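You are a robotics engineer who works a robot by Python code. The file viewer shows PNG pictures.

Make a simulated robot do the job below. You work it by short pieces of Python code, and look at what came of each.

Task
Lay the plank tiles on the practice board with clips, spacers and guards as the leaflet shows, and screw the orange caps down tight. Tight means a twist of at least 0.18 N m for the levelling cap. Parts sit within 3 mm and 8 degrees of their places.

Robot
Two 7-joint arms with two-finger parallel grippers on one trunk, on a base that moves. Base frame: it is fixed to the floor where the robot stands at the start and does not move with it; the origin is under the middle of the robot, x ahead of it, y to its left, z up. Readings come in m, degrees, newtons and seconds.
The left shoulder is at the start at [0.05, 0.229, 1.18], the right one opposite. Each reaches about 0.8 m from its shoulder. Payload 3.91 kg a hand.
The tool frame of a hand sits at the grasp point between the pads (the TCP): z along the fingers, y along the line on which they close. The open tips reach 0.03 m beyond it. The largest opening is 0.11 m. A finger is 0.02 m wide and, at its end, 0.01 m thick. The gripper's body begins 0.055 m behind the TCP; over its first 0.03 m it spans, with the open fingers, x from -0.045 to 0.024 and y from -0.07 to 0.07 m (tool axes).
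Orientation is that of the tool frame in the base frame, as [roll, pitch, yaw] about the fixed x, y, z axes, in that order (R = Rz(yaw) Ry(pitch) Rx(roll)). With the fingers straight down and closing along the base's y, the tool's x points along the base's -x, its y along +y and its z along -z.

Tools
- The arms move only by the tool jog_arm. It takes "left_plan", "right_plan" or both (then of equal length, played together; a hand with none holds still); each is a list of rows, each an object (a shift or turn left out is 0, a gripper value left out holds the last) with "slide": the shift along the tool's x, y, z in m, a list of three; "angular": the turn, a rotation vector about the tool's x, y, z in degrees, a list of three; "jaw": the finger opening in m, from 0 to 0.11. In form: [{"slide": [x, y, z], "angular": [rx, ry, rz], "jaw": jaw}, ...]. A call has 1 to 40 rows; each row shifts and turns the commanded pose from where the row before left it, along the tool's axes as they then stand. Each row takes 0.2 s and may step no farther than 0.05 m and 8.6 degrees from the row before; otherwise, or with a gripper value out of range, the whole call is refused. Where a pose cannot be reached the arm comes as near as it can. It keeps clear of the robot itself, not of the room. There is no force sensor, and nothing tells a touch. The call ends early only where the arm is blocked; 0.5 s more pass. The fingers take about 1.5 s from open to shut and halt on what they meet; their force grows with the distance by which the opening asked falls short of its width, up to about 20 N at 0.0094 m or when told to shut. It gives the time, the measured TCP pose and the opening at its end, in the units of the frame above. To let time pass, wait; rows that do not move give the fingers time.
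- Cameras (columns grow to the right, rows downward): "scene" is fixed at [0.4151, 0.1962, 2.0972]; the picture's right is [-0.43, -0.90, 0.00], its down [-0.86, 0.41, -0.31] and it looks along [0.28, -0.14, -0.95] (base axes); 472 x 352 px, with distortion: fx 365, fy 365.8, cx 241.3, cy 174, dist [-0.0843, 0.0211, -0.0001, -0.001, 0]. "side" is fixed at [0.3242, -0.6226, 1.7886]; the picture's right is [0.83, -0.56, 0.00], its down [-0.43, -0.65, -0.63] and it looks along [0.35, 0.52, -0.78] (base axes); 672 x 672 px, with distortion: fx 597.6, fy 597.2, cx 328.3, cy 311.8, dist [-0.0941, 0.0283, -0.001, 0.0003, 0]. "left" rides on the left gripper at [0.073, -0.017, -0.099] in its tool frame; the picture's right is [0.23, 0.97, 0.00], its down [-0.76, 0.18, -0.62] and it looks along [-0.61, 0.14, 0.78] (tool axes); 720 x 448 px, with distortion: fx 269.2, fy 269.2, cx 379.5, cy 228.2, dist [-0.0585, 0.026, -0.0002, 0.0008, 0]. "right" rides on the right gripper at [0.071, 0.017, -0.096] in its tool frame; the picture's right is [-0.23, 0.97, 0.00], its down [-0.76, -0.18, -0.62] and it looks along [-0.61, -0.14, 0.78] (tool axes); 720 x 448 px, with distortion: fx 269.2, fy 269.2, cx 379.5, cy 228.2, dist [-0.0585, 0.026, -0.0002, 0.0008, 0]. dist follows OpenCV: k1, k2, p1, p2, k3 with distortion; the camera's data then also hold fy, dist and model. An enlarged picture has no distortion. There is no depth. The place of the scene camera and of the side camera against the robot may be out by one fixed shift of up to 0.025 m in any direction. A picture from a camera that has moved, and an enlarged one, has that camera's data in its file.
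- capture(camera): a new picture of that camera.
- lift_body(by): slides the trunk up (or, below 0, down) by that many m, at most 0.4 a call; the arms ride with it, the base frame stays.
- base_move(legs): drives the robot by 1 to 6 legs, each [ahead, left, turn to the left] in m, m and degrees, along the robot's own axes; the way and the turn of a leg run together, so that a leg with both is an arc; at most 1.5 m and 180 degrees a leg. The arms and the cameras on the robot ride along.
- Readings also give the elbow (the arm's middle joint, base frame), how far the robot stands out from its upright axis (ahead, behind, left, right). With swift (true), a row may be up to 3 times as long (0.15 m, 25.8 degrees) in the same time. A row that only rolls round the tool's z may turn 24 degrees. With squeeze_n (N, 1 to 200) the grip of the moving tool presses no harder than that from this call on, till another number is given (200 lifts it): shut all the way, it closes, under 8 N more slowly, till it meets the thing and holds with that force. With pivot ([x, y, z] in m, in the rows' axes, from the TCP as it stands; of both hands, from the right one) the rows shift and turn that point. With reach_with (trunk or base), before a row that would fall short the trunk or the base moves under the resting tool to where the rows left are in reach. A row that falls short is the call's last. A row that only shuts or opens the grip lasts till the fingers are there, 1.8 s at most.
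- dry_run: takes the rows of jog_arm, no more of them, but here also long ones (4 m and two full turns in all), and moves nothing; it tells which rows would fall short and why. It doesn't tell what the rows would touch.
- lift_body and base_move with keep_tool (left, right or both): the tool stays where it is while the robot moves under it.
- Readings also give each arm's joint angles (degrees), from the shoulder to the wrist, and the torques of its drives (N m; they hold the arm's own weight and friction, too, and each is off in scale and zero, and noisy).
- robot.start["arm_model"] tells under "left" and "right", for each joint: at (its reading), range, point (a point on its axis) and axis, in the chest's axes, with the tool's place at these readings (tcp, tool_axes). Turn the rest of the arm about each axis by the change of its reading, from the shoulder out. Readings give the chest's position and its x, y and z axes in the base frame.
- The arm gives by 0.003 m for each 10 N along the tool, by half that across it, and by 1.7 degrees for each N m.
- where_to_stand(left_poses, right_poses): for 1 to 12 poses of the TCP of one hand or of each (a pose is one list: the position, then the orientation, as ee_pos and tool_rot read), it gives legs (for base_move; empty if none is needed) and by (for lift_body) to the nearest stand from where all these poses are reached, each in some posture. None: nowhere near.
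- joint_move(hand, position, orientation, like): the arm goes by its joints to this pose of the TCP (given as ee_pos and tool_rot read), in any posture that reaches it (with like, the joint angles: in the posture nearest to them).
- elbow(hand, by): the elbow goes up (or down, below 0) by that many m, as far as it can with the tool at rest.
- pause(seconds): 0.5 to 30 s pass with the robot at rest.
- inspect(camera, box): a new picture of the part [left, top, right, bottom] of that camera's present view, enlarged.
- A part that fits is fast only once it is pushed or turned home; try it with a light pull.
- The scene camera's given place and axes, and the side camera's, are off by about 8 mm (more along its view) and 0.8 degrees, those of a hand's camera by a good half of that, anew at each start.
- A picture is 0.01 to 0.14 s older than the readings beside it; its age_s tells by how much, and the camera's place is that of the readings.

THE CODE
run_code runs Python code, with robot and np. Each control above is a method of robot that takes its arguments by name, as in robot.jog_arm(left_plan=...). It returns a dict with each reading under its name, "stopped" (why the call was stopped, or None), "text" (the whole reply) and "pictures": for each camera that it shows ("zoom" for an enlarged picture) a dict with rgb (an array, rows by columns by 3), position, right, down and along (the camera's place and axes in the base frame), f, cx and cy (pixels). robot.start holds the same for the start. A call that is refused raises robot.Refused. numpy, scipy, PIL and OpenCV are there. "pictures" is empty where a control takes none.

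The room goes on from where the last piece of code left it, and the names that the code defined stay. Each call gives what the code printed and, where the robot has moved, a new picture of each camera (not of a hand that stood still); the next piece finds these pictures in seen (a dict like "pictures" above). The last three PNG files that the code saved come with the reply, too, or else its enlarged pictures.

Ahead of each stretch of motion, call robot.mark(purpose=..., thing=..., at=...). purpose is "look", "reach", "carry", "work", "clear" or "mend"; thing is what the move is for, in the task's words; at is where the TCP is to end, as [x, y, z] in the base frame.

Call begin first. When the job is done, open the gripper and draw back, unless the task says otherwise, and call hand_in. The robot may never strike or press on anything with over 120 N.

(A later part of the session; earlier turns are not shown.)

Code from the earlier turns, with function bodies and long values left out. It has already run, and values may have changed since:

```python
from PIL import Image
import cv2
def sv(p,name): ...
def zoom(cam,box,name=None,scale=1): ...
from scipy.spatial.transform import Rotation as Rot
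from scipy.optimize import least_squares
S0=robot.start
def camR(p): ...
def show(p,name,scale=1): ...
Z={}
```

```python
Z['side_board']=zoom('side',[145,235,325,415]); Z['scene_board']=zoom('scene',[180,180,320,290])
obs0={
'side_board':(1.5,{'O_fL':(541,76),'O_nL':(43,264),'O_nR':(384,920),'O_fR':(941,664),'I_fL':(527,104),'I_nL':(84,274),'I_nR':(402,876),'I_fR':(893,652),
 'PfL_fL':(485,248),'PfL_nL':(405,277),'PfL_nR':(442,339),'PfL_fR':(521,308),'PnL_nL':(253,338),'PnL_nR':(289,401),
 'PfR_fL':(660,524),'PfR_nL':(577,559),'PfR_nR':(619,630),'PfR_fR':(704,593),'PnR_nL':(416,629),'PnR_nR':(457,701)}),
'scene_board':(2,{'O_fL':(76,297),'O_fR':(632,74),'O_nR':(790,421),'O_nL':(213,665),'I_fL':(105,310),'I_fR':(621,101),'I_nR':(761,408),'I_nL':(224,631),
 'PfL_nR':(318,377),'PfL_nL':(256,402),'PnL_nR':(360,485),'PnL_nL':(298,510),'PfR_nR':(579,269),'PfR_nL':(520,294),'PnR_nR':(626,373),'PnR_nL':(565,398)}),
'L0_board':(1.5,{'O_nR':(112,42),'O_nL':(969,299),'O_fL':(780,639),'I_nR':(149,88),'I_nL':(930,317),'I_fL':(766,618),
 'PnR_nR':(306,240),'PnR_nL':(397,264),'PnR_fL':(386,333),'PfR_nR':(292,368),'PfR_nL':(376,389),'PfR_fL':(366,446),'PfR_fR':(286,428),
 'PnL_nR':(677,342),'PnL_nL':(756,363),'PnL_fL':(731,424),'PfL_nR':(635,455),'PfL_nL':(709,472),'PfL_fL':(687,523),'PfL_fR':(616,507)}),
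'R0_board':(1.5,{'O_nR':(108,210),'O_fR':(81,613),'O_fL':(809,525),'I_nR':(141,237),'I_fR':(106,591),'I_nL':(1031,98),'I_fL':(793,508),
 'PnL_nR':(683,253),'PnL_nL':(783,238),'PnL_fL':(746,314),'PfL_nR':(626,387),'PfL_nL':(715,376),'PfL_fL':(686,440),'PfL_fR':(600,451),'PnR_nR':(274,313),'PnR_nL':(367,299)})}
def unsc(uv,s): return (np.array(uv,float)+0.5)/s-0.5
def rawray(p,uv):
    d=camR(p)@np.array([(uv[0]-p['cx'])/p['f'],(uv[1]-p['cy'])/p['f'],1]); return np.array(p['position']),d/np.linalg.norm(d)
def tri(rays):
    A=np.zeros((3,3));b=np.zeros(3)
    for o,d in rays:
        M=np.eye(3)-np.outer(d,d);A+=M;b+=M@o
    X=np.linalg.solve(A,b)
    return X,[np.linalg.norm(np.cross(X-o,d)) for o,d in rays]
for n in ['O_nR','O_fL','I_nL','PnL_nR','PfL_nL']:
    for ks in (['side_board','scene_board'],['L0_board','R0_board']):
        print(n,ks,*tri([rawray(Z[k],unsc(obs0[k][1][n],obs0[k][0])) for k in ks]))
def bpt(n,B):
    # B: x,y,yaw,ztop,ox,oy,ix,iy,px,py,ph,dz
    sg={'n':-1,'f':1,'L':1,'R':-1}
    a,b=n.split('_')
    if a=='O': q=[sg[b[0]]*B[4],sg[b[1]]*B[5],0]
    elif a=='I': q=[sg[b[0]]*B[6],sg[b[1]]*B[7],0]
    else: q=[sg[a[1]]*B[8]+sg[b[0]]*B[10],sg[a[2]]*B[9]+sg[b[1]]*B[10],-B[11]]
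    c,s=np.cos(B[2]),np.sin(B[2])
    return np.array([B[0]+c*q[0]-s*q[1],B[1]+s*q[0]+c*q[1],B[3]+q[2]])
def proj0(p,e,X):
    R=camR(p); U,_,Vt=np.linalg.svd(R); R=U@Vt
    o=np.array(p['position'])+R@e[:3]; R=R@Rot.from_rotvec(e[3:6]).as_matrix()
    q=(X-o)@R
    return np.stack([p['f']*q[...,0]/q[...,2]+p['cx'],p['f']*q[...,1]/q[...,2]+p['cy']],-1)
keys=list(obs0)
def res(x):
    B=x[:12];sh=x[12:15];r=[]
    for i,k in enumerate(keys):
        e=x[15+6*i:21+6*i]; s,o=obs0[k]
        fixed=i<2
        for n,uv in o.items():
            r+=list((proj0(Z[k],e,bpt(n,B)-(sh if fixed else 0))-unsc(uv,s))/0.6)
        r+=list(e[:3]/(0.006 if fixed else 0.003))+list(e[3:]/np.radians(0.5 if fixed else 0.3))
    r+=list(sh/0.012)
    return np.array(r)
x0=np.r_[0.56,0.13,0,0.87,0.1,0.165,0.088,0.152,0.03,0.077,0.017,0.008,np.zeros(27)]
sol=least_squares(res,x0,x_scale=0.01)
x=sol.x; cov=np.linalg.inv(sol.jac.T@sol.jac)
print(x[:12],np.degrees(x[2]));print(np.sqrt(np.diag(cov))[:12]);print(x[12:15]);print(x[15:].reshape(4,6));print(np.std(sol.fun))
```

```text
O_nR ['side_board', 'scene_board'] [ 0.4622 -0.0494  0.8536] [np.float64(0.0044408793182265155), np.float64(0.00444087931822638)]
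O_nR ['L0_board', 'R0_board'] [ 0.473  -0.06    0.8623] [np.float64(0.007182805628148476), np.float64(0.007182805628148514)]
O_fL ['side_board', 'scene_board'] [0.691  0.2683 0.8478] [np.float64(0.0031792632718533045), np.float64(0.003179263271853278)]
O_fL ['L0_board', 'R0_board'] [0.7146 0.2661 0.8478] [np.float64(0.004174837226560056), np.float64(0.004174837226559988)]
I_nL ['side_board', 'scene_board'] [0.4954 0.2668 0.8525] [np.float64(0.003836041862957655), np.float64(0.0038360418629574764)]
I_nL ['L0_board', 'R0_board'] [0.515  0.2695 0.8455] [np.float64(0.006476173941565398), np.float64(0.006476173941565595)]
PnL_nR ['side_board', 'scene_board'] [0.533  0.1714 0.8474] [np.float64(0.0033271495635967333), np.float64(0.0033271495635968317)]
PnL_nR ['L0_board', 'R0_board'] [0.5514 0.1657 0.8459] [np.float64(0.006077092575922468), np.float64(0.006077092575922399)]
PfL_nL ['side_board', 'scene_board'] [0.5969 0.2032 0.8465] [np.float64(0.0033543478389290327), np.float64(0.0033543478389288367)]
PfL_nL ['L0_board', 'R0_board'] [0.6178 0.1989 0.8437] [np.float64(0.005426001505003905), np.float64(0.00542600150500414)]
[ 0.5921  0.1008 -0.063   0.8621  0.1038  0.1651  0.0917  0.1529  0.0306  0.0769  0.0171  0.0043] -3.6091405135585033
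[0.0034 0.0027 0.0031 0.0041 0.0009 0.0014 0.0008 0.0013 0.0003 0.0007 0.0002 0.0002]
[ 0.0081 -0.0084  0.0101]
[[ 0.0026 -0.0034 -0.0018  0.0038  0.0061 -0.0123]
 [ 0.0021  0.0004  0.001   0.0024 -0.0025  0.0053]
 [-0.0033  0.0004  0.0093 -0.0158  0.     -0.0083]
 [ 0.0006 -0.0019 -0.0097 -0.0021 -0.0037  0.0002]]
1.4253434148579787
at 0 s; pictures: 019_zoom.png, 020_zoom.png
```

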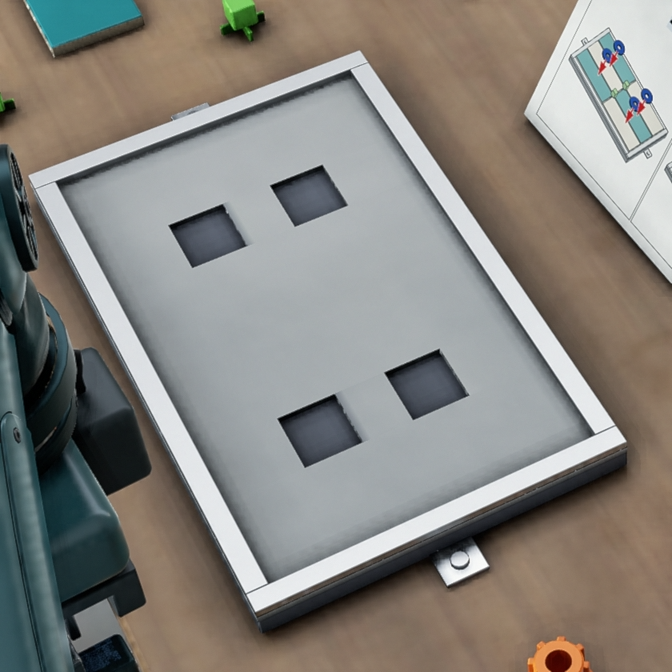

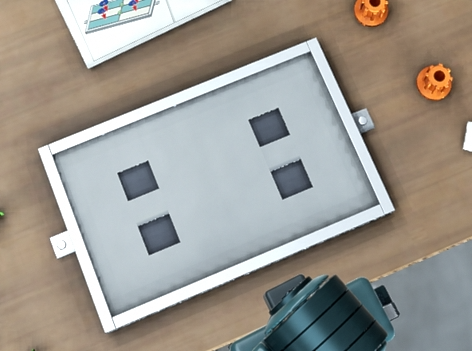

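```python
i=0
for k in keys:
    s,o=obs0[k]; n=len(o)*2
    print(k,{nm:tuple(np.round(sol.fun[i+2*j:i+2*j+2]*0.6,1)) for j,nm in enumerate(o)}); i+=n+6
Z['L0_f1']=zoom('left',[150,125,340,250]);Z['L0_f2']=zoom('left',[440,180,630,305])
Z['R0_f1']=zoom('right',[160,185,350,310]);Z['R0_f2']=zoom('right',[440,145,630,270])
show(np.vstack([np.hstack([Z['L0_f1']['rgb'],Z['L0_f2']['rgb']]),np.hstack([Z['R0_f1']['rgb'],Z['R0_f2']['rgb']])]),'a.png')
zoom('side',[60,190,200,330],'b.png',1.3)
zoom('side',[20,260,240,480],'c.png',1.3)
```

```text
side_board {'O_fL': (np.float64(0.3), np.float64(-0.6)), 'O_nL': (np.float64(-0.1), np.float64(-0.3)), 'O_nR': (np.float64(0.0), np.float64(-0.2)), 'O_fR': (np.float64(-0.3), np.float64(-0.3)), 'I_fL': (np.float64(-0.4), np.float64(0.4)), 'I_nL': (np.float64(0.3), np.float64(-0.9)), 'I_nR': (np.float64(1.2), np.float64(-0.0)), 'I_fR': (np.float64(0.0), np.float64(0.3)), 'PfL_fL': (np.float64(1.1), np.float64(-0.3)), 'PfL_nL': (np.float64(-0.6), np.float64(2.0)), 'PfL_nR': (np.float64(-1.2), np.float64(0.3)), 'PfL_fR': (np.float64(1.8), np.float64(-1.4)), 'PnL_nL': (np.float64(0.0), np.float64(1.0)), 'PnL_nR': (np.float64(-1.0), np.float64(-0.2)), 'PfR_fL': (np.float64(1.4), np.float64(-0.0)), 'PfR_nL': (np.float64(-1.1), np.float64(1.6)), 'PfR_nR': (np.float64(-1.4), np.float64(-0.3)), 'PfR_fR': (np.float64(0.4), np.float64(-1.4)), 'PnR_nL': (np.float64(0.2), np.float64(0.6)), 'PnR_nR': (np.float64(-0.7), np.float64(-0.4))}
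scene_board {'O_fL': (np.float64(0.0), np.float64(-0.6)), 'O_fR': (np.float64(-0.3), np.float64(-0.4)), 'O_nR': (np.float64(-0.2), np.float64(-0.5)), 'O_nL': (np.float64(-1.0), np.float64(0.1)), 'I_fL': (np.float64(-0.1), np.float64(-1.0)), 'I_fR': (np.float64(-0.4), np.float64(-0.2)), 'I_nR': (np.float64(-0.9), np.float64(-0.3)), 'I_nL': (np.float64(0.3), np.float64(1.2)), 'PfL_nR': (np.float64(-0.2), np.float64(0.4)), 'PfL_nL': (np.float64(1.1), np.float64(0.0)), 'PnL_nR': (np.float64(-0.1), np.float64(-0.1)), 'PnL_nL': (np.float64(0.9), np.float64(-0.1)), 'PfR_nR': (np.float64(0.1), np.float64(0.6)), 'PfR_nL': (np.float64(0.8), np.float64(-0.0)), 'PnR_nR': (np.float64(-0.7), np.float64(0.6)), 'PnR_nL': (np.float64(0.6), np.float64(0.3))}
L0_board {'O_nR': (np.float64(0.2), np.float64(0.4)), 'O_nL': (np.float64(1.0), np.float64(-0.2)), 'O_fL': (np.float64(-0.2), np.float64(-0.1)), 'I_nR': (np.float64(-0.0), np.float64(-0.1)), 'I_nL': (np.float64(-0.4), np.float64(-0.5)), 'I_fL': (np.float64(0.3), np.float64(0.2)), 'PnR_nR': (np.float64(1.6), np.float64(-0.3)), 'PnR_nL': (np.float64(-1.1), np.float64(-0.4)), 'PnR_fL': (np.float64(-1.8), np.float64(1.5)), 'PfR_nR': (np.float64(1.7), np.float64(-0.8)), 'PfR_nL': (np.float64(-0.9), np.float64(-1.4)), 'PfR_fL': (np.float64(-1.0), np.float64(1.1)), 'PfR_fR': (np.float64(1.2), np.float64(0.8)), 'PnL_nR': (np.float64(1.5), np.float64(-0.4)), 'PnL_nL': (np.float64(-0.4), np.float64(-0.5)), 'PnL_fL': (np.float64(-2.0), np.float64(0.9)), 'PfL_nR': (np.float64(1.6), np.float64(-1.3)), 'PfL_nL': (np.float64(-0.5), np.float64(-0.7)), 'PfL_fL': (np.float64(-1.4), np.float64(1.2)), 'PfL_fR': (np.float64(0.4), np.float64(0.9))}
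R0_board {'O_nR': (np.float64(0.4), np.float64(0.9)), 'O_fR': (np.float64(-0.3), np.float64(-0.1)), 'O_fL': (np.float64(-0.5), np.float64(0.2)), 'I_nR': (np.float64(-1.3), np.float64(-0.3)), 'I_fR': (np.float64(0.9), np.float64(0.4)), 'I_nL': (np.float64(-0.2), np.float64(-0.4)), 'I_fL': (np.float64(-0.9), np.float64(0.1)), 'PnL_nR': (np.float64(2.2), np.float64(-1.1)), 'PnL_nL': (np.float64(-0.5), np.float64(-0.5)), 'PnL_fL': (np.float64(-1.4), np.float64(2.0)), 'PfL_nR': (np.float64(2.0), np.float64(-0.6)), 'PfL_nL': (np.float64(0.9), np.float64(-1.2)), 'PfL_fL': (np.float64(-1.3), np.float64(1.0)), 'PfL_fR': (np.float64(0.5), np.float64(0.9)), 'PnR_nR': (np.float64(1.1), np.float64(-0.9)), 'PnR_nL': (np.float64(-1.7), np.float64(-0.2))}
at 0 s; pictures: a.png, b.png, c.png
```

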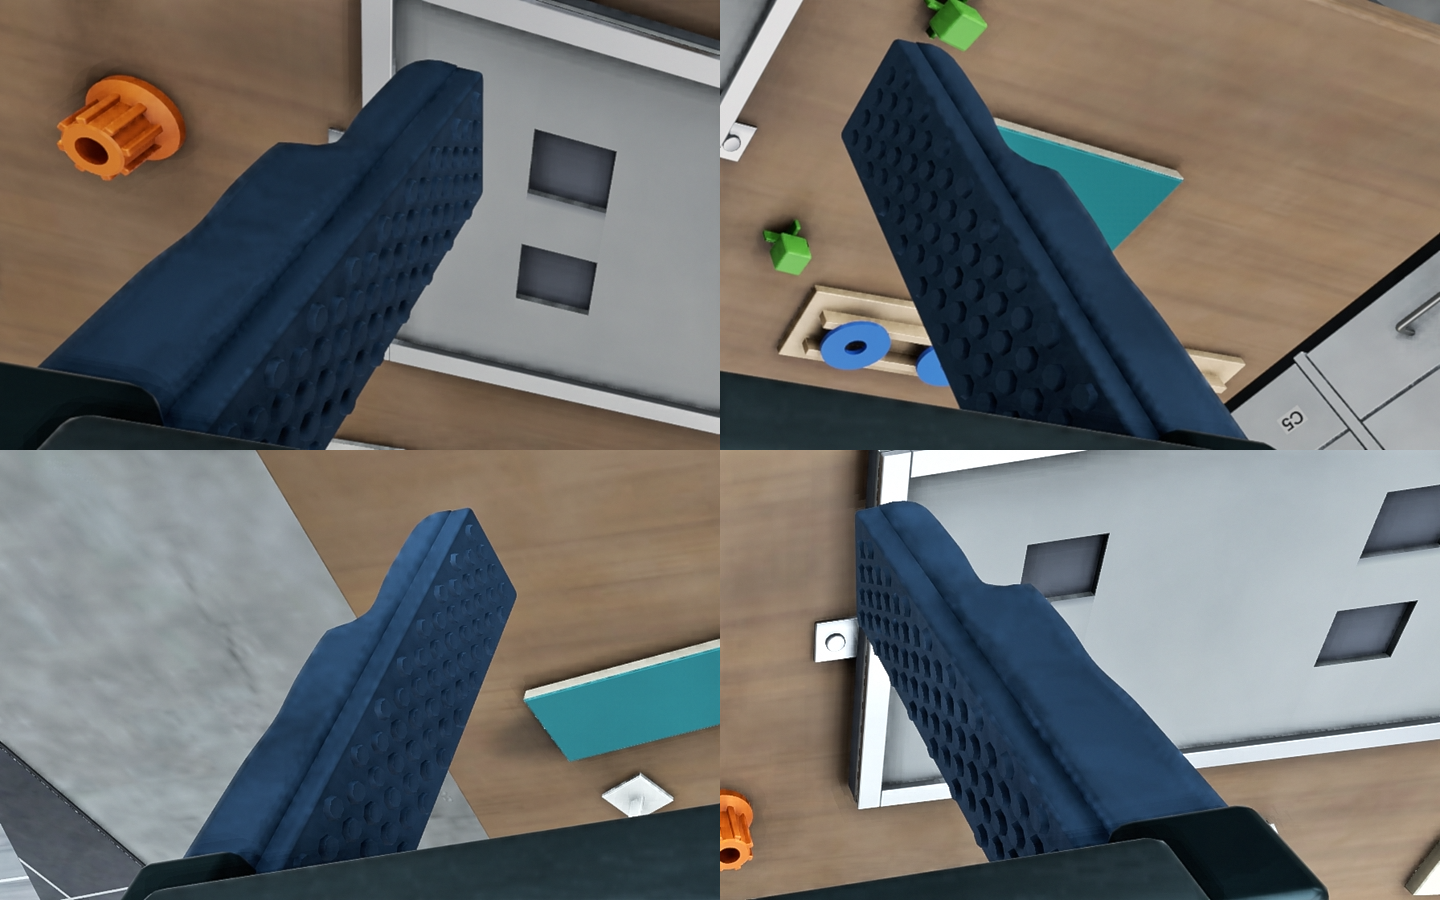

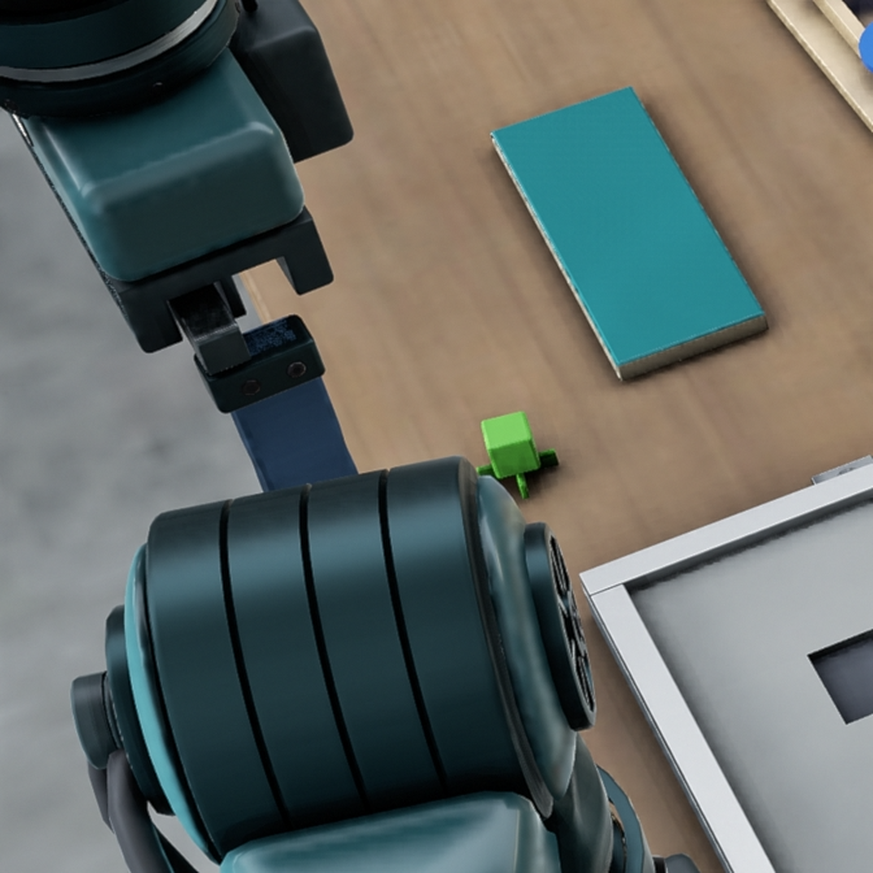

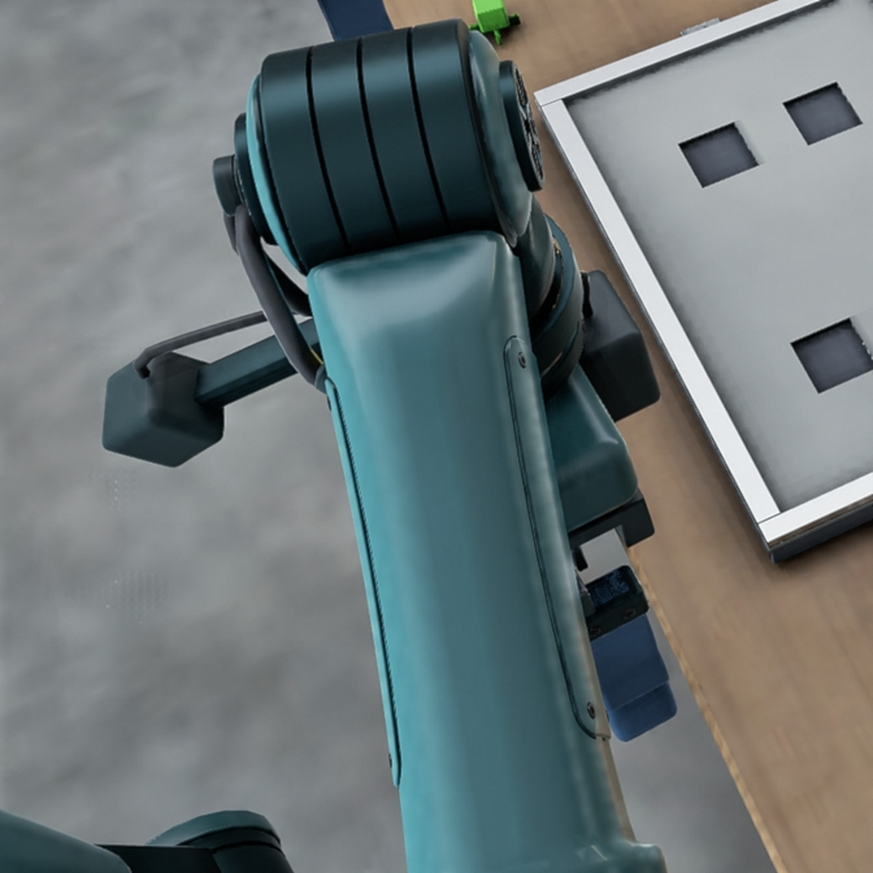

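```python
def Rof(rpy): return Rot.from_euler('xyz',rpy,degrees=True).as_matrix()
def orth(R):
    U,_,Vt=np.linalg.svd(R); return U@Vt
def pose_of(r,h): return np.array(r[h+'_ee_pos'],float),Rof(r[h+'_tool_rot'])
for h in ('left','right'):
    p=S0['pictures'][h]; t,R=pose_of(S0,h)
    print(h,R.T@(p['position']-t),'\n',R.T@camR(p))
CAMOF={'side_board':'side','scene_board':'scene','L0_board':'left','R0_board':'right','L0_f1':'left','L0_f2':'left','R0_f1':'right','R0_f2':'right'}
for k,c in CAMOF.items():
    Z[k]['cam']=c
    if c in('left','right'): Z[k]['tool']=pose_of(S0,c); Z[k]['jaw']=S0[c+'_gripper_width']
OBS=[]  # (pic key, point name, uv, sigma)
for k,(s,o) in obs0.items():
    for n,uv in o.items(): OBS.append((k,n,unsc(uv,s),0.6))
for k,o in {'L0_f1':{'F_+-':(483,73),'F_--':(483,193)},'L0_f2':{'F_++':(177,39),'F_-+':(121,135)},'R0_f1':{'F_+-':(470,58),'F_--':(517,145)},'R0_f2':{'F_++':(137,61),'F_-+':(137,170)}}.items():
    for n,uv in o.items(): OBS.append((k,n,np.array(uv,float),3.0 if n!='F_--' else 5))
PAR={'B':np.array([0.592,0.10,-0.063,0.86,0.1038,0.165,0.0917,0.153,0.0306,0.077,0.0165,0.004,0.018]),'sh':np.zeros(3),'F':np.array([0.01,0.03,0.0])}
for c in ('side','scene','left','right'): PAR[c]=np.zeros(7)
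PRI={'sh':(np.zeros(3),np.ones(3)*0.012),'F':(np.array([0.01,0.03,0]),np.array([0.001,0.0007,0.0007]))}
for c in ('side','scene'): PRI[c]=(np.zeros(7),np.r_[0.006,0.006,0.012,[np.radians(0.6)]*3,0.003])
for c in ('left','right'): PRI[c]=(np.zeros(7),np.r_[0.003,0.003,0.006,[np.radians(0.35)]*3,0.003])
def bpt(n,B):
    sg={'n':-1,'f':1,'L':1,'R':-1}
    a,b=n.split('_')
    if a=='O': q=[sg[b[0]]*B[4],sg[b[1]]*B[5],0]
    elif a=='I': q=[sg[b[0]]*B[6],sg[b[1]]*B[7],0]
    else: q=[sg[a[1]]*B[8]+sg[b[0]]*B[10],sg[a[2]]*B[9]+sg[b[1]]*B[12],-B[11]]
    c,s=np.cos(B[2]),np.sin(B[2])
    return np.array([B[0]+c*q[0]-s*q[1],B[1]+s*q[0]+c*q[1],B[3]+q[2]])
def cam(p,P=None):
    P=P or PAR; e=P[p['cam']]
    if '_R' not in p: p['_R']=orth(camR(p))
    R=p['_R']; o=np.array(p['position'])+R@e[:3]; R=R@Rot.from_rotvec(e[3:6]).as_matrix()
    if p['cam'] in('side','scene'): o=o+P['sh']
    return o,R,p['f']*(1+e[6])
def proj(p,X,P=None):
    o,R,f=cam(p,P); q=(np.asarray(X)-o)@R
    x=q[...,0]/q[...,2];y=q[...,1]/q[...,2]
    if 'dist' in p:
        k1,k2,p1,p2,k3=p['dist'];r2=x*x+y*y;g=1+k1*r2+k2*r2*r2
        x,y=x*g+2*p1*x*y+p2*(r2+2*x*x),y*g+p1*(r2+2*y*y)+2*p2*x*y
        return np.stack([f*x+p['cx'],f*p['fy']/p['f']*y+p['cy']],-1)
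    return np.stack([f*x+p['cx'],f*y+p['cy']],-1)
def ray(p,uv,P=None):
    o,R,f=cam(p,P)
    if 'dist' in p:
        K=np.array([[f,0,p['cx']],[0,f*p['fy']/p['f'],p['cy']],[0,0,1]])
        x,y=cv2.undistortPoints(np.array([[uv]],float),K,np.array(p['dist']))[0,0]
    else: x,y=(uv[0]-p['cx'])/f,(uv[1]-p['cy'])/f
    d=R@np.array([x,y,1]); return o,d/np.linalg.norm(d)
def onz(p,uv,z):
    o,d=ray(p,uv); return o+d*(z-o[2])/d[2]
def point(n,p,P):
    if n.startswith('F_'):
        t,R=p['tool'];F=P['F']; s={'+':1,'-':-1}
        return t+R@np.array([s[n[2]]*F[0],s[n[3]]*(p['jaw']/2+F[2]),F[1]])
    if n in P: return P[n]
    return bpt(n,P['B'])
EXTRA=[]
def solve(verbose=True):
    ks=list(PAR); sz=[len(PAR[k]) for k in ks]; ix=np.r_[0,np.cumsum(sz)]
    def un(x): return {k:x[ix[i]:ix[i+1]] for i,k in enumerate(ks)}
    grp={}
    for ob in OBS: grp.setdefault(ob[0],[]).append(ob)
    def res(x):
        P=un(x); r=[]
        for k,obs in grp.items():
            X=np.array([point(o[1],Z[k],P) for o in obs])
            r.append(((proj(Z[k],X,P)-np.array([o[2] for o in obs]))/np.array([o[3] for o in obs])[:,None]).ravel())
        for k,(m,s) in PRI.items(): r.append((P[k]-m)/s)
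        for fn in EXTRA: r.append(np.atleast_1d(fn(P)))
        return np.concatenate(r)
    s=least_squares(res,np.concatenate([PAR[k] for k in ks]),x_scale=0.01,loss='soft_l1',f_scale=2.0)
    PAR.update({k:v.copy() for k,v in un(s.x).items()})
    sd=un(np.sqrt(np.diag(np.linalg.pinv(s.jac.T@s.jac))))
    if verbose:
        for k in ks:
            if k in ('B','sh','F','side','scene','left','right'): print(k,PAR[k],'\n   +-',sd[k])
        for k,obs in grp.items():
            e=np.array([proj(Z[k],point(o[1],Z[k],PAR))-o[2] for o in obs]); j=np.argmax(np.linalg.norm(e,axis=1))
            print(k,'rms %.2f'%np.sqrt((e**2).mean()),'worst',obs[j][1],e[j].round(1))
    return sd
sd=solve()
```

```text
left [ 0.0731 -0.0163 -0.097 ] 
 [[ 0.2285 -0.7626 -0.6052]
 [ 0.9736  0.1783  0.1427]
 [-0.0009 -0.6219  0.7831]]
right [ 0.0703  0.0176 -0.0941] 
 [[-0.2275 -0.7615 -0.607 ]
 [ 0.9738 -0.1782 -0.1414]
 [-0.0005 -0.6233  0.782 ]]
B [ 0.5863  0.1013 -0.0638  0.8671  0.103   0.1647  0.0909  0.1525  0.0305  0.0767  0.0162  0.0045  0.0177] 
   +- [0.0019 0.0011 0.0023 0.0028 0.0005 0.0007 0.0004 0.0007 0.0002 0.0003 0.0001 0.0002 0.0001]
sh [ 0.0082 -0.0087  0.0053] 
   +- [0.0057 0.0059 0.0068]
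F [ 0.0096  0.0301 -0.0001] 
   +- [0.0002 0.0007 0.0006]
side [ 0.0021  0.      0.0002  0.0095  0.001  -0.0092 -0.    ] 
   +- [0.0052 0.0051 0.0076 0.002  0.0025 0.0022 0.0029]
scene [ 0.0007 -0.001  -0.0044 -0.0009  0.0001  0.0055 -0.0001] 
   +- [0.0054 0.0054 0.0073 0.0053 0.0054 0.0028 0.0029]
left [-0.003   0.0018  0.0037 -0.0103  0.0028 -0.0065  0.0002] 
   +- [0.0006 0.0007 0.0019 0.0023 0.0034 0.0019 0.0026]
right [-0.0002 -0.0016 -0.0129  0.0021 -0.0006  0.0002 -0.0016] 
   +- [0.0004 0.0006 0.002  0.0021 0.0021 0.0019 0.0027]
side_board rms 0.43 worst PfL_fR [ 1.1 -0.1]
scene_board rms 0.42 worst I_nL [0.2 1.3]
L0_board rms 0.34 worst I_nL [-0.6 -0.4]
R0_board rms 0.47 worst PfL_nL [ 1.2 -0.2]
L0_f1 rms 1.01 worst F_-- [-0.5  1.9]
L0_f2 rms 0.60 worst F_-+ [0.8 0.5]
R0_f1 rms 0.59 worst F_-- [0.7 0.9]
R0_f2 rms 0.80 worst F_++ [-1.2  0.5]
at 0 s; pictures: none, as the robot has not moved
```

```python
LAST=S0
def zz(key,c,box):
    r=robot.inspect(camera=c,box=[int(round(b)) for b in box]); p=r['pictures']['zoom']; p['cam']=c
    if c in('left','right'): p['tool']=pose_of(LAST,c); p['jaw']=LAST[c+'_gripper_width']
    Z[key]=p; return p
def full(c):
    r=robot.capture(camera=c); p=r['pictures'][c]; p['cam']=c; return p
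FULL={c:dict(S0['pictures'][c],cam=c) for c in S0['pictures']}
def zat(key,c,X,mag=6):
    p=FULL[c] if c in('side','scene') else full(c)
    u,v=proj(p,X); H,W=p['rgb'].shape[:2]; w=W/mag/2;h=H/mag/2
    u=np.clip(u,w,W-w-1);v=np.clip(v,h,H-h-1)
    return zz(key,c,[u-w,v-h,u+w,v+h])
def crop(p,X,half,sc):
    u,v=np.round(proj(p,X)).astype(int)
    M=np.array([[sc,0,-(u-half)*sc+(sc-1)/2],[0,sc,-(v-half)*sc+(sc-1)/2]],float)
    im=cv2.warpAffine(p['rgb'],M,(int(2*half*sc),int(2*half*sc)),flags=cv2.INTER_CUBIC)
    q={k:w for k,w in p.items() if k!='rgb'}; q['rgb']=im; q['f']=p['f']*sc; q['cx']=p['cx']*sc+M[0,2]; q['cy']=p['cy']*sc+M[1,2]
    return q
ZT=0.845
clips0={'c1':(261,451),'c2':(447,475),'c3':(513,385),'c4':(555,445)}
ims=[];ims2=[]
for k,uv in clips0.items():
    X=onz(FULL['side'],uv,ZT); print(k,X)
    p=zat('t','side',X); Z[k+'_side']=crop(p,X+[0,0,0.012],120,1.6); ims.append(Z[k+'_side']['rgb'])
    p=zat('t','scene',X); Z[k+'_scene']=crop(p,X+[0,0,0.012],60,3.2); ims2.append(Z[k+'_scene']['rgb'])
show(np.vstack([np.hstack(ims),np.hstack(ims2)]),'a.png')
print(ims[0].shape)
```

```text
c1 [ 0.5003 -0.181   0.845 ]
c2 [ 0.7412 -0.3935  0.845 ]
c3 [ 0.964  -0.3246  0.845 ]
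c4 [ 0.9378 -0.4583  0.845 ]
(384, 384, 3)
at 0 s; pictures: a.png
```

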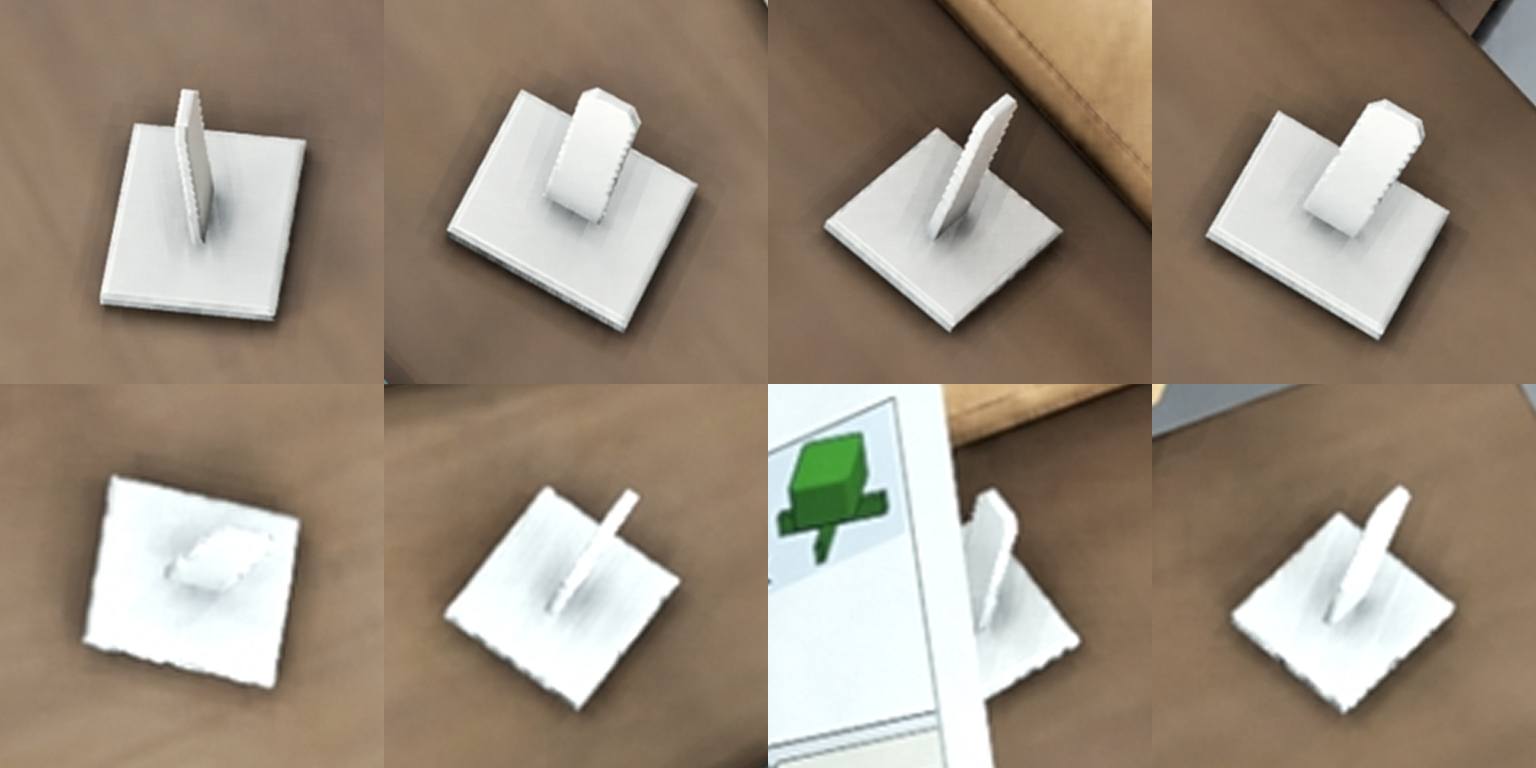

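```python
tiles0={'tA':(335,123),'tB':(345,166),'tC':(150,283),'wA':(150,207),'wB':(141,169),'wC':(94,198)}
ims=[];ims2=[]
for k,uv in tiles0.items():
    X=onz(FULL['scene'],uv,ZT+0.008); print(k,X)
    p=zat('t','side',X); Z[k+'_side']=crop(p,X,330,0.75); ims.append(Z[k+'_side']['rgb'])
    p=zat('t','scene',X); Z[k+'_scene']=crop(p,X,165,1.5); ims2.append(Z[k+'_scene']['rgb'])
show(np.vstack([np.hstack(ims[:3]),np.hstack(ims2[:3])]),'a.png')
show(np.vstack([np.hstack(ims[3:]),np.hstack(ims2[3:])]),'b.png')
print(ims[0].shape)
```

```text
tA [ 0.8219 -0.4033  0.853 ]
tB [ 0.6557 -0.3474  0.853 ]
tC [0.5849 0.4485 0.853 ]
wA [0.826  0.3517 0.853 ]
wB [0.9727 0.3294 0.853 ]
wC [0.945  0.5228 0.853 ]
(495, 495, 3)
at 0 s; pictures: a.png, b.png
```

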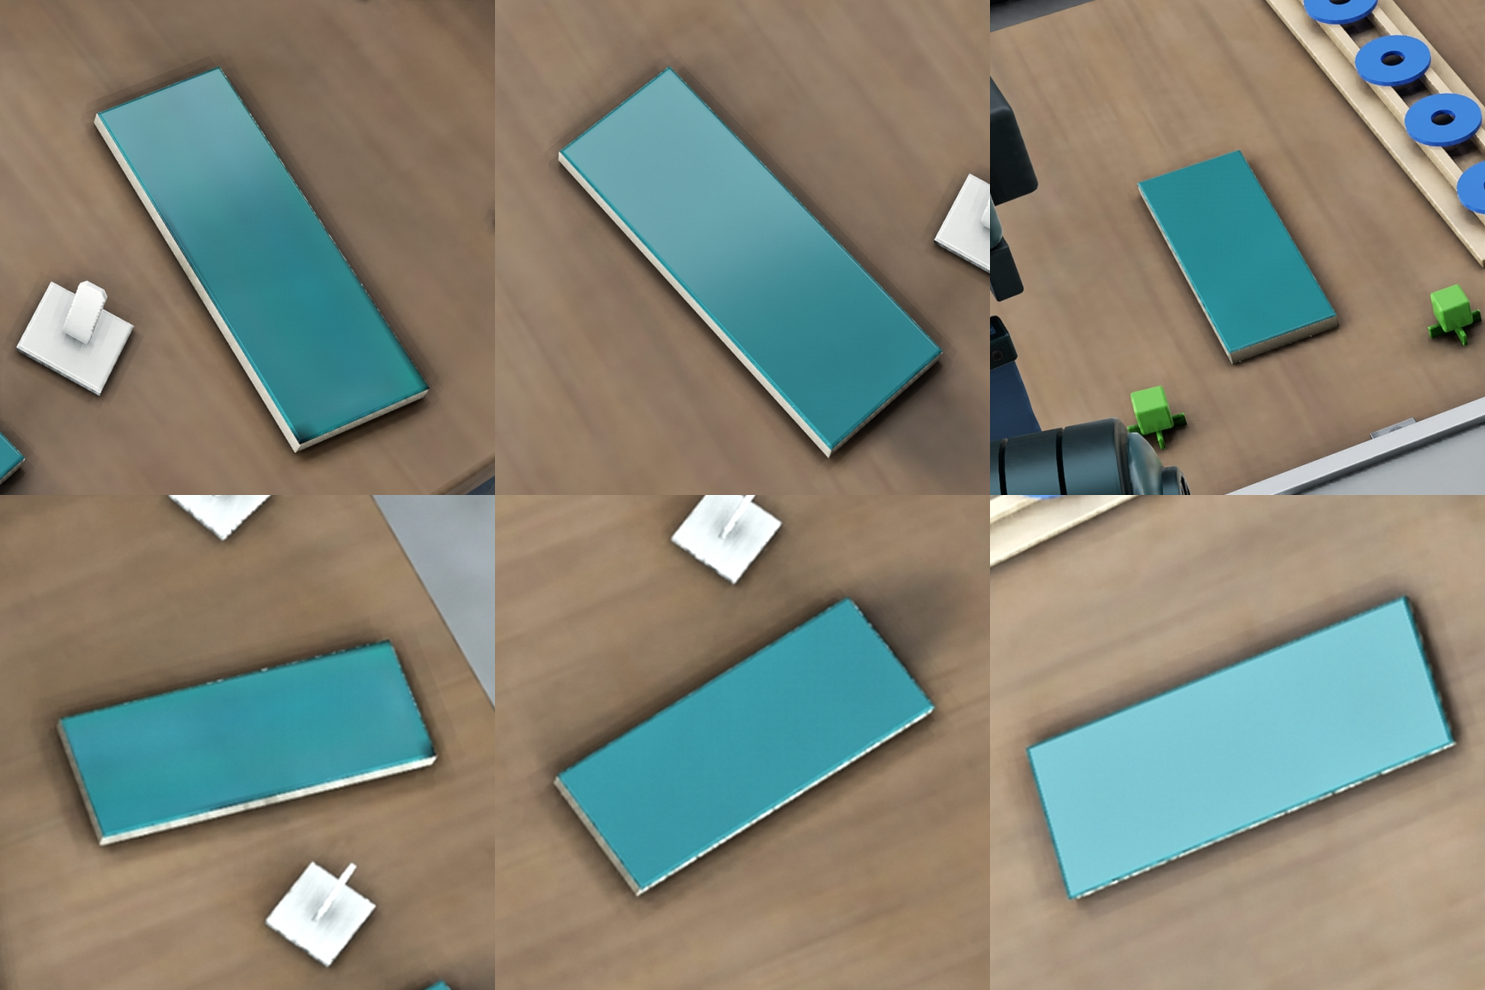

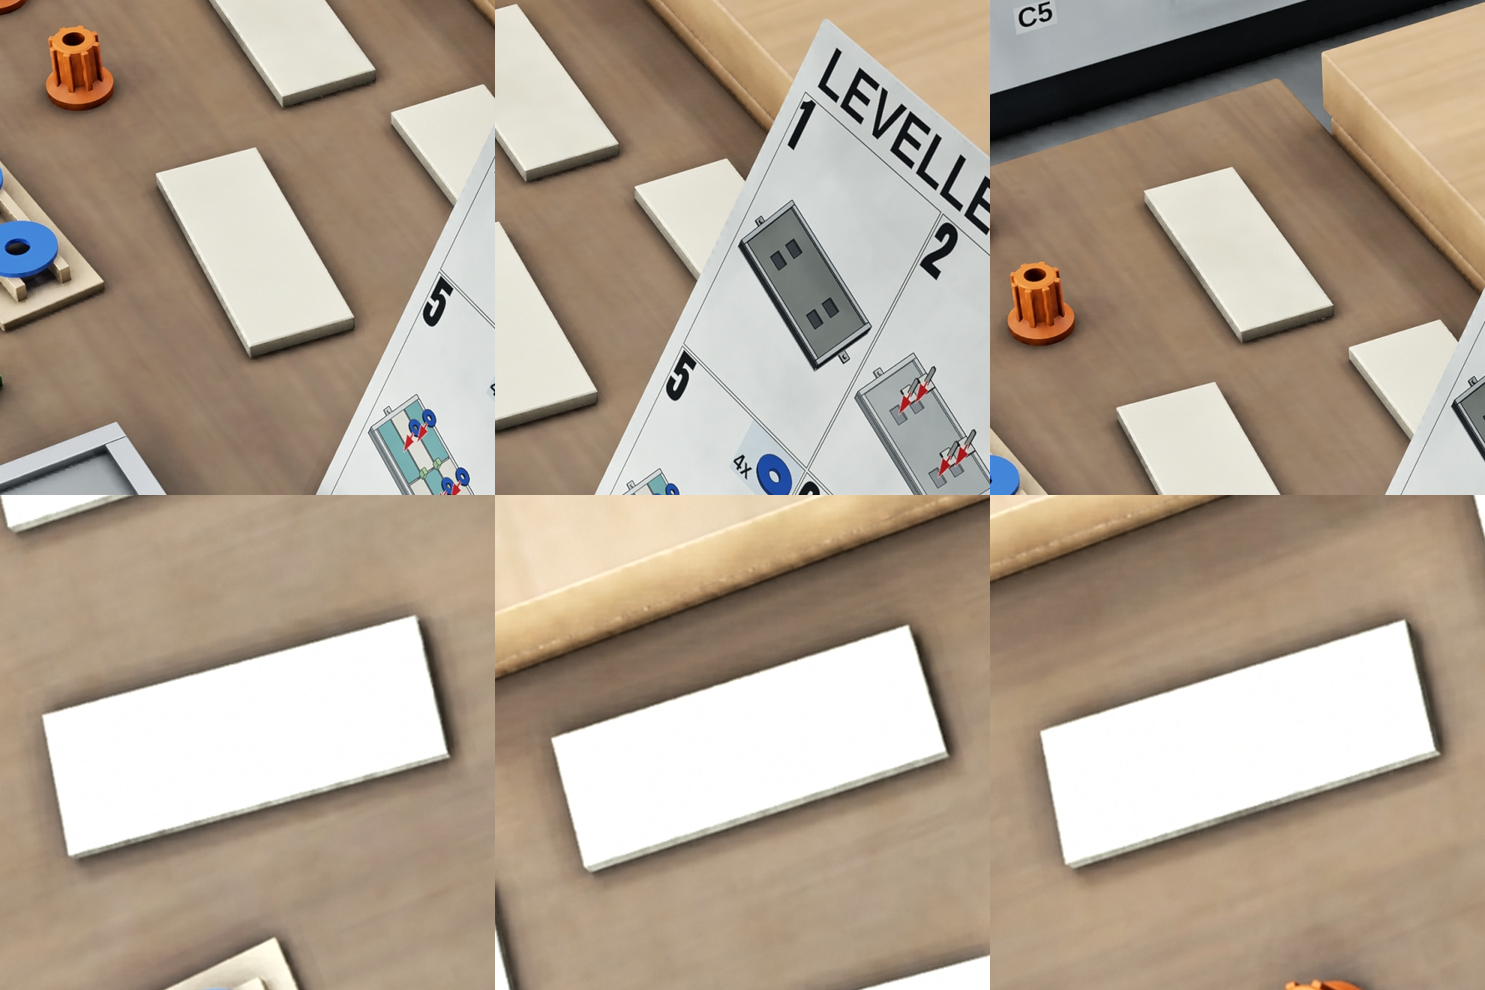

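```python
Z['R0_parts'].update(cam='right',tool=pose_of(S0,'right'),jaw=0.11)
PAR['zt']=np.array([0.845]); PAR['TD']=np.array([0.029,0.075,0.008]); PAR['CD']=np.array([0.015,0.017,0.003,0.045])
sgn={'n':-1,'f':1,'L':1,'R':-1,'0':0}
def loc(pose,q,z):
    c,s=np.cos(pose[2]),np.sin(pose[2]); return np.array([pose[0]+c*q[0]-s*q[1],pose[1]+s*q[0]+c*q[1],z])
def point(n,p,P):
    if n.startswith('F_'):
        t,R=p['tool'];F=P['F']; s={'+':1,'-':-1}
        return t+R@np.array([s[n[2]]*F[0],s[n[3]]*(p['jaw']/2+F[2]),F[1]])
    if n in P: return P[n]
    a,b=n.split('_')
    if a[0] in 'tw':
        T=P['TD']; return loc(P[a],[sgn[b[0]]*T[0],sgn[b[1]]*T[1]],P['zt'][0]+(0 if b[-1]=='b' else T[2]))
    if a[0]=='c':
        C=P['CD']
        if b=='top': return loc(P[a],[0,0],P['zt'][0]+C[3])
        return loc(P[a],[sgn[b[0]]*C[0],sgn[b[1]]*C[1]],P['zt'][0]+(0 if b[-1]=='b' else C[2]))
    return bpt(n,P['B'])
def add(key,pre,d,sig,s=1):
    for n,uv in d.items(): OBS.append((key,(pre+'_'+n) if pre else n,unsc(uv,s),sig))
T={'tA':({'nL':(97,114),'fL':(221,68),'fR':(428,388),'nR':(300,444),'nRb':(297,452)},{'fL':(63,222),'fR':(390,144),'nR':(436,260),'nL':(105,340),'nLb':(101,350)}),
'tB':({'nL':(65,152),'fL':(175,67),'fR':(447,352),'nR':(337,449),'nRb':(334,458)},{'fL':(64,280),'fR':(355,102),'nR':(439,210),'nL':(147,392),'nLb':(143,401)}),
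'tC':({'nL':(149,183),'fL':(251,151),'fR':(346,315),'nR':(242,352),'nRb':(244,364)},{'fL':(38,253),'fR':(416,102),'nR':(462,245),'nL':(80,402)}),
'wA':({'nL':(156,173),'fL':(256,148),'fR':(354,318),'nR':(250,345),'nRb':(251,358)},{'fL':(42,220),'fR':(415,121),'nR':(448,257),'nL':(69,360)}),
'wB':({'nL':(140,186),'fL':(232,159)},{'fL':(57,243),'fR':(413,130),'nR':(452,255),'nL':(91,371)}),
'wC':({'nL':(154,191),'fL':(242,167),'fR':(343,306),'nR':(251,331),'nRb':(252,343)},{'fL':(50,236),'fR':(415,125),'nR':(447,254),'nL':(75,367)})}
for k,(a,b) in T.items():
    PAR[k]=np.r_[onz(FULL['scene'],tiles0[k],0.853)[:2],0]
    add(k+'_side',k,a,1.0); add(k+'_scene',k,b,1.3)
add('R0_parts','tB',{'nR':(157,494),'nL':(455,414),'fL':(497,501),'fR':(213,573),'nRb':(155,484),'nLb':(453,404)},0.8,1.5)
sd=solve(False); print(PAR['zt'],PAR['TD'],PAR['B'])
for k in T: print(k,PAR[k][:2],np.degrees(PAR[k][2]))
CC={'c1':([(134,124),(306,140),(274,316),(101,298)],[(112,92),(300,135),(274,304),(84,256)]),
'c2':([(137,89),(313,184),(241,326),(63,229)],[(163,102),(296,196),(195,326),(61,230)]),
'c3':([(169,127),(294,229),(183,326),(56,222)],[]),
'c4':([(126,110),(297,211),(228,335),(54,232)],[(187,127),(304,222),(193,330),(79,232)])}
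for k,(a,b) in CC.items():
    for nm,pts in (('side',a),('scene',b)):
        if not pts: continue
        X=np.array([onz(Z[k+'_'+nm],uv,PAR['zt'][0]+0.003) for uv in pts]); d=np.roll(X,-1,0)-X
        print(k,nm,X.mean(0),np.linalg.norm(d,axis=1),np.degrees(np.arctan2(d[:,1],d[:,0])).round(1))
print(tri([ray(Z['c2_side'],(227,97)),ray(Z['c2_scene'],(248,108))]),tri([ray(Z['c4_side'],(246,107)),ray(Z['c4_scene'],(252,108))]))
```

```text
code9:76: RuntimeWarning: invalid value encountered in sqrt
  sd=un(np.sqrt(np.diag(np.linalg.pinv(s.jac.T@s.jac))))
[0.8475] [0.0286 0.0748 0.0078] [ 0.5858  0.1011 -0.0638  0.8676  0.1028  0.1644  0.0908  0.1523  0.0305  0.0766  0.0162  0.0045  0.0177]
tA [ 0.8236 -0.4049] -11.10614529768791
tB [ 0.6553 -0.349 ] 5.970313679607686
tC [0.5831 0.4459] -4.12717296630856
wA [0.8278 0.3503] -10.113189674483342
wB [0.968  0.3262] -6.7336020730549935
wC [0.9427 0.5202] -7.619436747014312
c1 side [ 0.5002 -0.1831  0.8505] [0.0321 0.0351 0.0317 0.0348] [ -39.1 -129.5  140.4   51.2]
c1 scene [ 0.5    -0.1826  0.8505] [0.0353 0.0323 0.0356 0.0316] [-129.1  141.    49.6  -39.4]
c2 side [ 0.7411 -0.3928  0.8505] [0.0349 0.0316 0.0348 0.0318] [ -65.3 -155.3  115.1   24.9]
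c2 scene [ 0.7404 -0.3919  0.8505] [0.032  0.036  0.0322 0.0359] [-155.4  115.1   24.4  -65.2]
c3 side [ 0.959  -0.3255  0.8505] [0.0317 0.0351 0.0318 0.0356] [ -83.6 -173.3   97.2    6.5]
c4 side [ 0.934  -0.4587  0.8505] [0.0349 0.0322 0.0349 0.0326] [ -71.1 -161.   109.5   18.8]
c4 scene [ 0.9335 -0.4573  0.8505] [0.0324 0.0363 0.0322 0.0355] [-160.8  109.4   17.7  -70.3]
(array([ 0.7408, -0.3931,  0.8971]), [np.float64(0.0009289418646553292), np.float64(0.0009289418646554122)]) (array([ 0.9329, -0.4584,  0.8971]), [np.float64(0.0002443336735541772), np.float64(0.00024433367355359664)])
at 0 s; pictures: none, as the robot has not moved
```

```python
zt=PAR['zt'][0]
for n,uv in {'tab_nR':(303,646),'tab_fR':(599,460),'tab_fL':(286,120)}.items(): print(n,onz(FULL['side'],uv,zt))
for n,uv in {'tab_fR':(338,80),'tab_fL':(47,186),'tab_nL':(89,351),'near':(240,296),'near2':(380,234),'leaf_bl':(202,202),'leaf_br':(307,152)}.items(): print(n,onz(FULL['scene'],uv,zt))
print('leaf tl',tri([ray(FULL['scene'],(174,135)),ray(FULL['side'],(346,143))]))
print('leaf tr',tri([ray(FULL['scene'],(297,83)),ray(FULL['side'],(498,273))]))
print('table2 corner',tri([ray(FULL['scene'],(323,80)),ray(FULL['side'],(581,410))]))
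print('table2 cornerL',tri([ray(FULL['scene'],(55,177)),ray(FULL['side'],(296,114))]))
zoom('scene',[260,200,471,351],'a.png',2)
zoom('side',[0,400,272,671],'b.png',1.3)
def P6(x,y,z,yaw=0): return [x,y,z,180,0,180+yaw]
print(robot.where_to_stand(right_poses=[P6(0.959,-0.325,0.91),P6(0.934,-0.458,0.91),P6(0.56,0.18,0.92),P6(0.55,0.02,0.92)])['text'])
print(robot.where_to_stand(left_poses=[P6(0.968,0.326,0.88),P6(0.943,0.52,0.88),P6(0.56,0.18,0.92),P6(0.55,0.02,0.92)])['text'])
print(robot.where_to_stand(right_poses=[P6(0.959,-0.325,0.91),P6(0.934,-0.458,0.91),P6(0.56,0.18,0.92),P6(0.55,0.02,0.92)],left_poses=[P6(0.968,0.326,0.88),P6(0.943,0.52,0.88),P6(0.56,0.18,0.92),P6(0.55,0.02,0.92)])['text'])
```

```text
tab_nR [ 0.3962 -0.483   0.8475]
tab_fR [ 0.9787 -0.5227  0.8475]
tab_fL [1.0557 0.6647 0.8475]
tab_fR [ 0.9833 -0.5166  0.8475]
tab_fL [1.0644 0.6671 0.8475]
tab_nL [0.4719 0.7081 0.8475]
near [0.4178 0.196  0.8475]
near2 [ 0.3859 -0.3325  0.8475]
leaf_bl [0.7628 0.1782 0.8475]
leaf_br [ 0.7665 -0.25    0.8475]
leaf tl (array([0.9148, 0.1738, 1.1087]), [np.float64(0.0013134302573698702), np.float64(0.0013134302573703071)])
leaf tr (array([ 0.9148, -0.245 ,  1.1095]), [np.float64(0.0017381045014186654), np.float64(0.0017381045014184988)])
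table2 corner (array([ 0.995 , -0.4429,  0.8871]), [np.float64(0.004026088077941191), np.float64(0.004026088077941143)])
table2 cornerL (array([1.0604, 0.6143, 0.892 ]), [np.float64(0.000762273091845629), np.float64(0.000762273091845447)])
legs: None
by: None
legs: [[0.225, 0.375, 0.0], [0.0, 0.0, -60.0]]
by: -0.1
legs: None
by: None
at 0 s; pictures: scene, side, a.png, b.png
```

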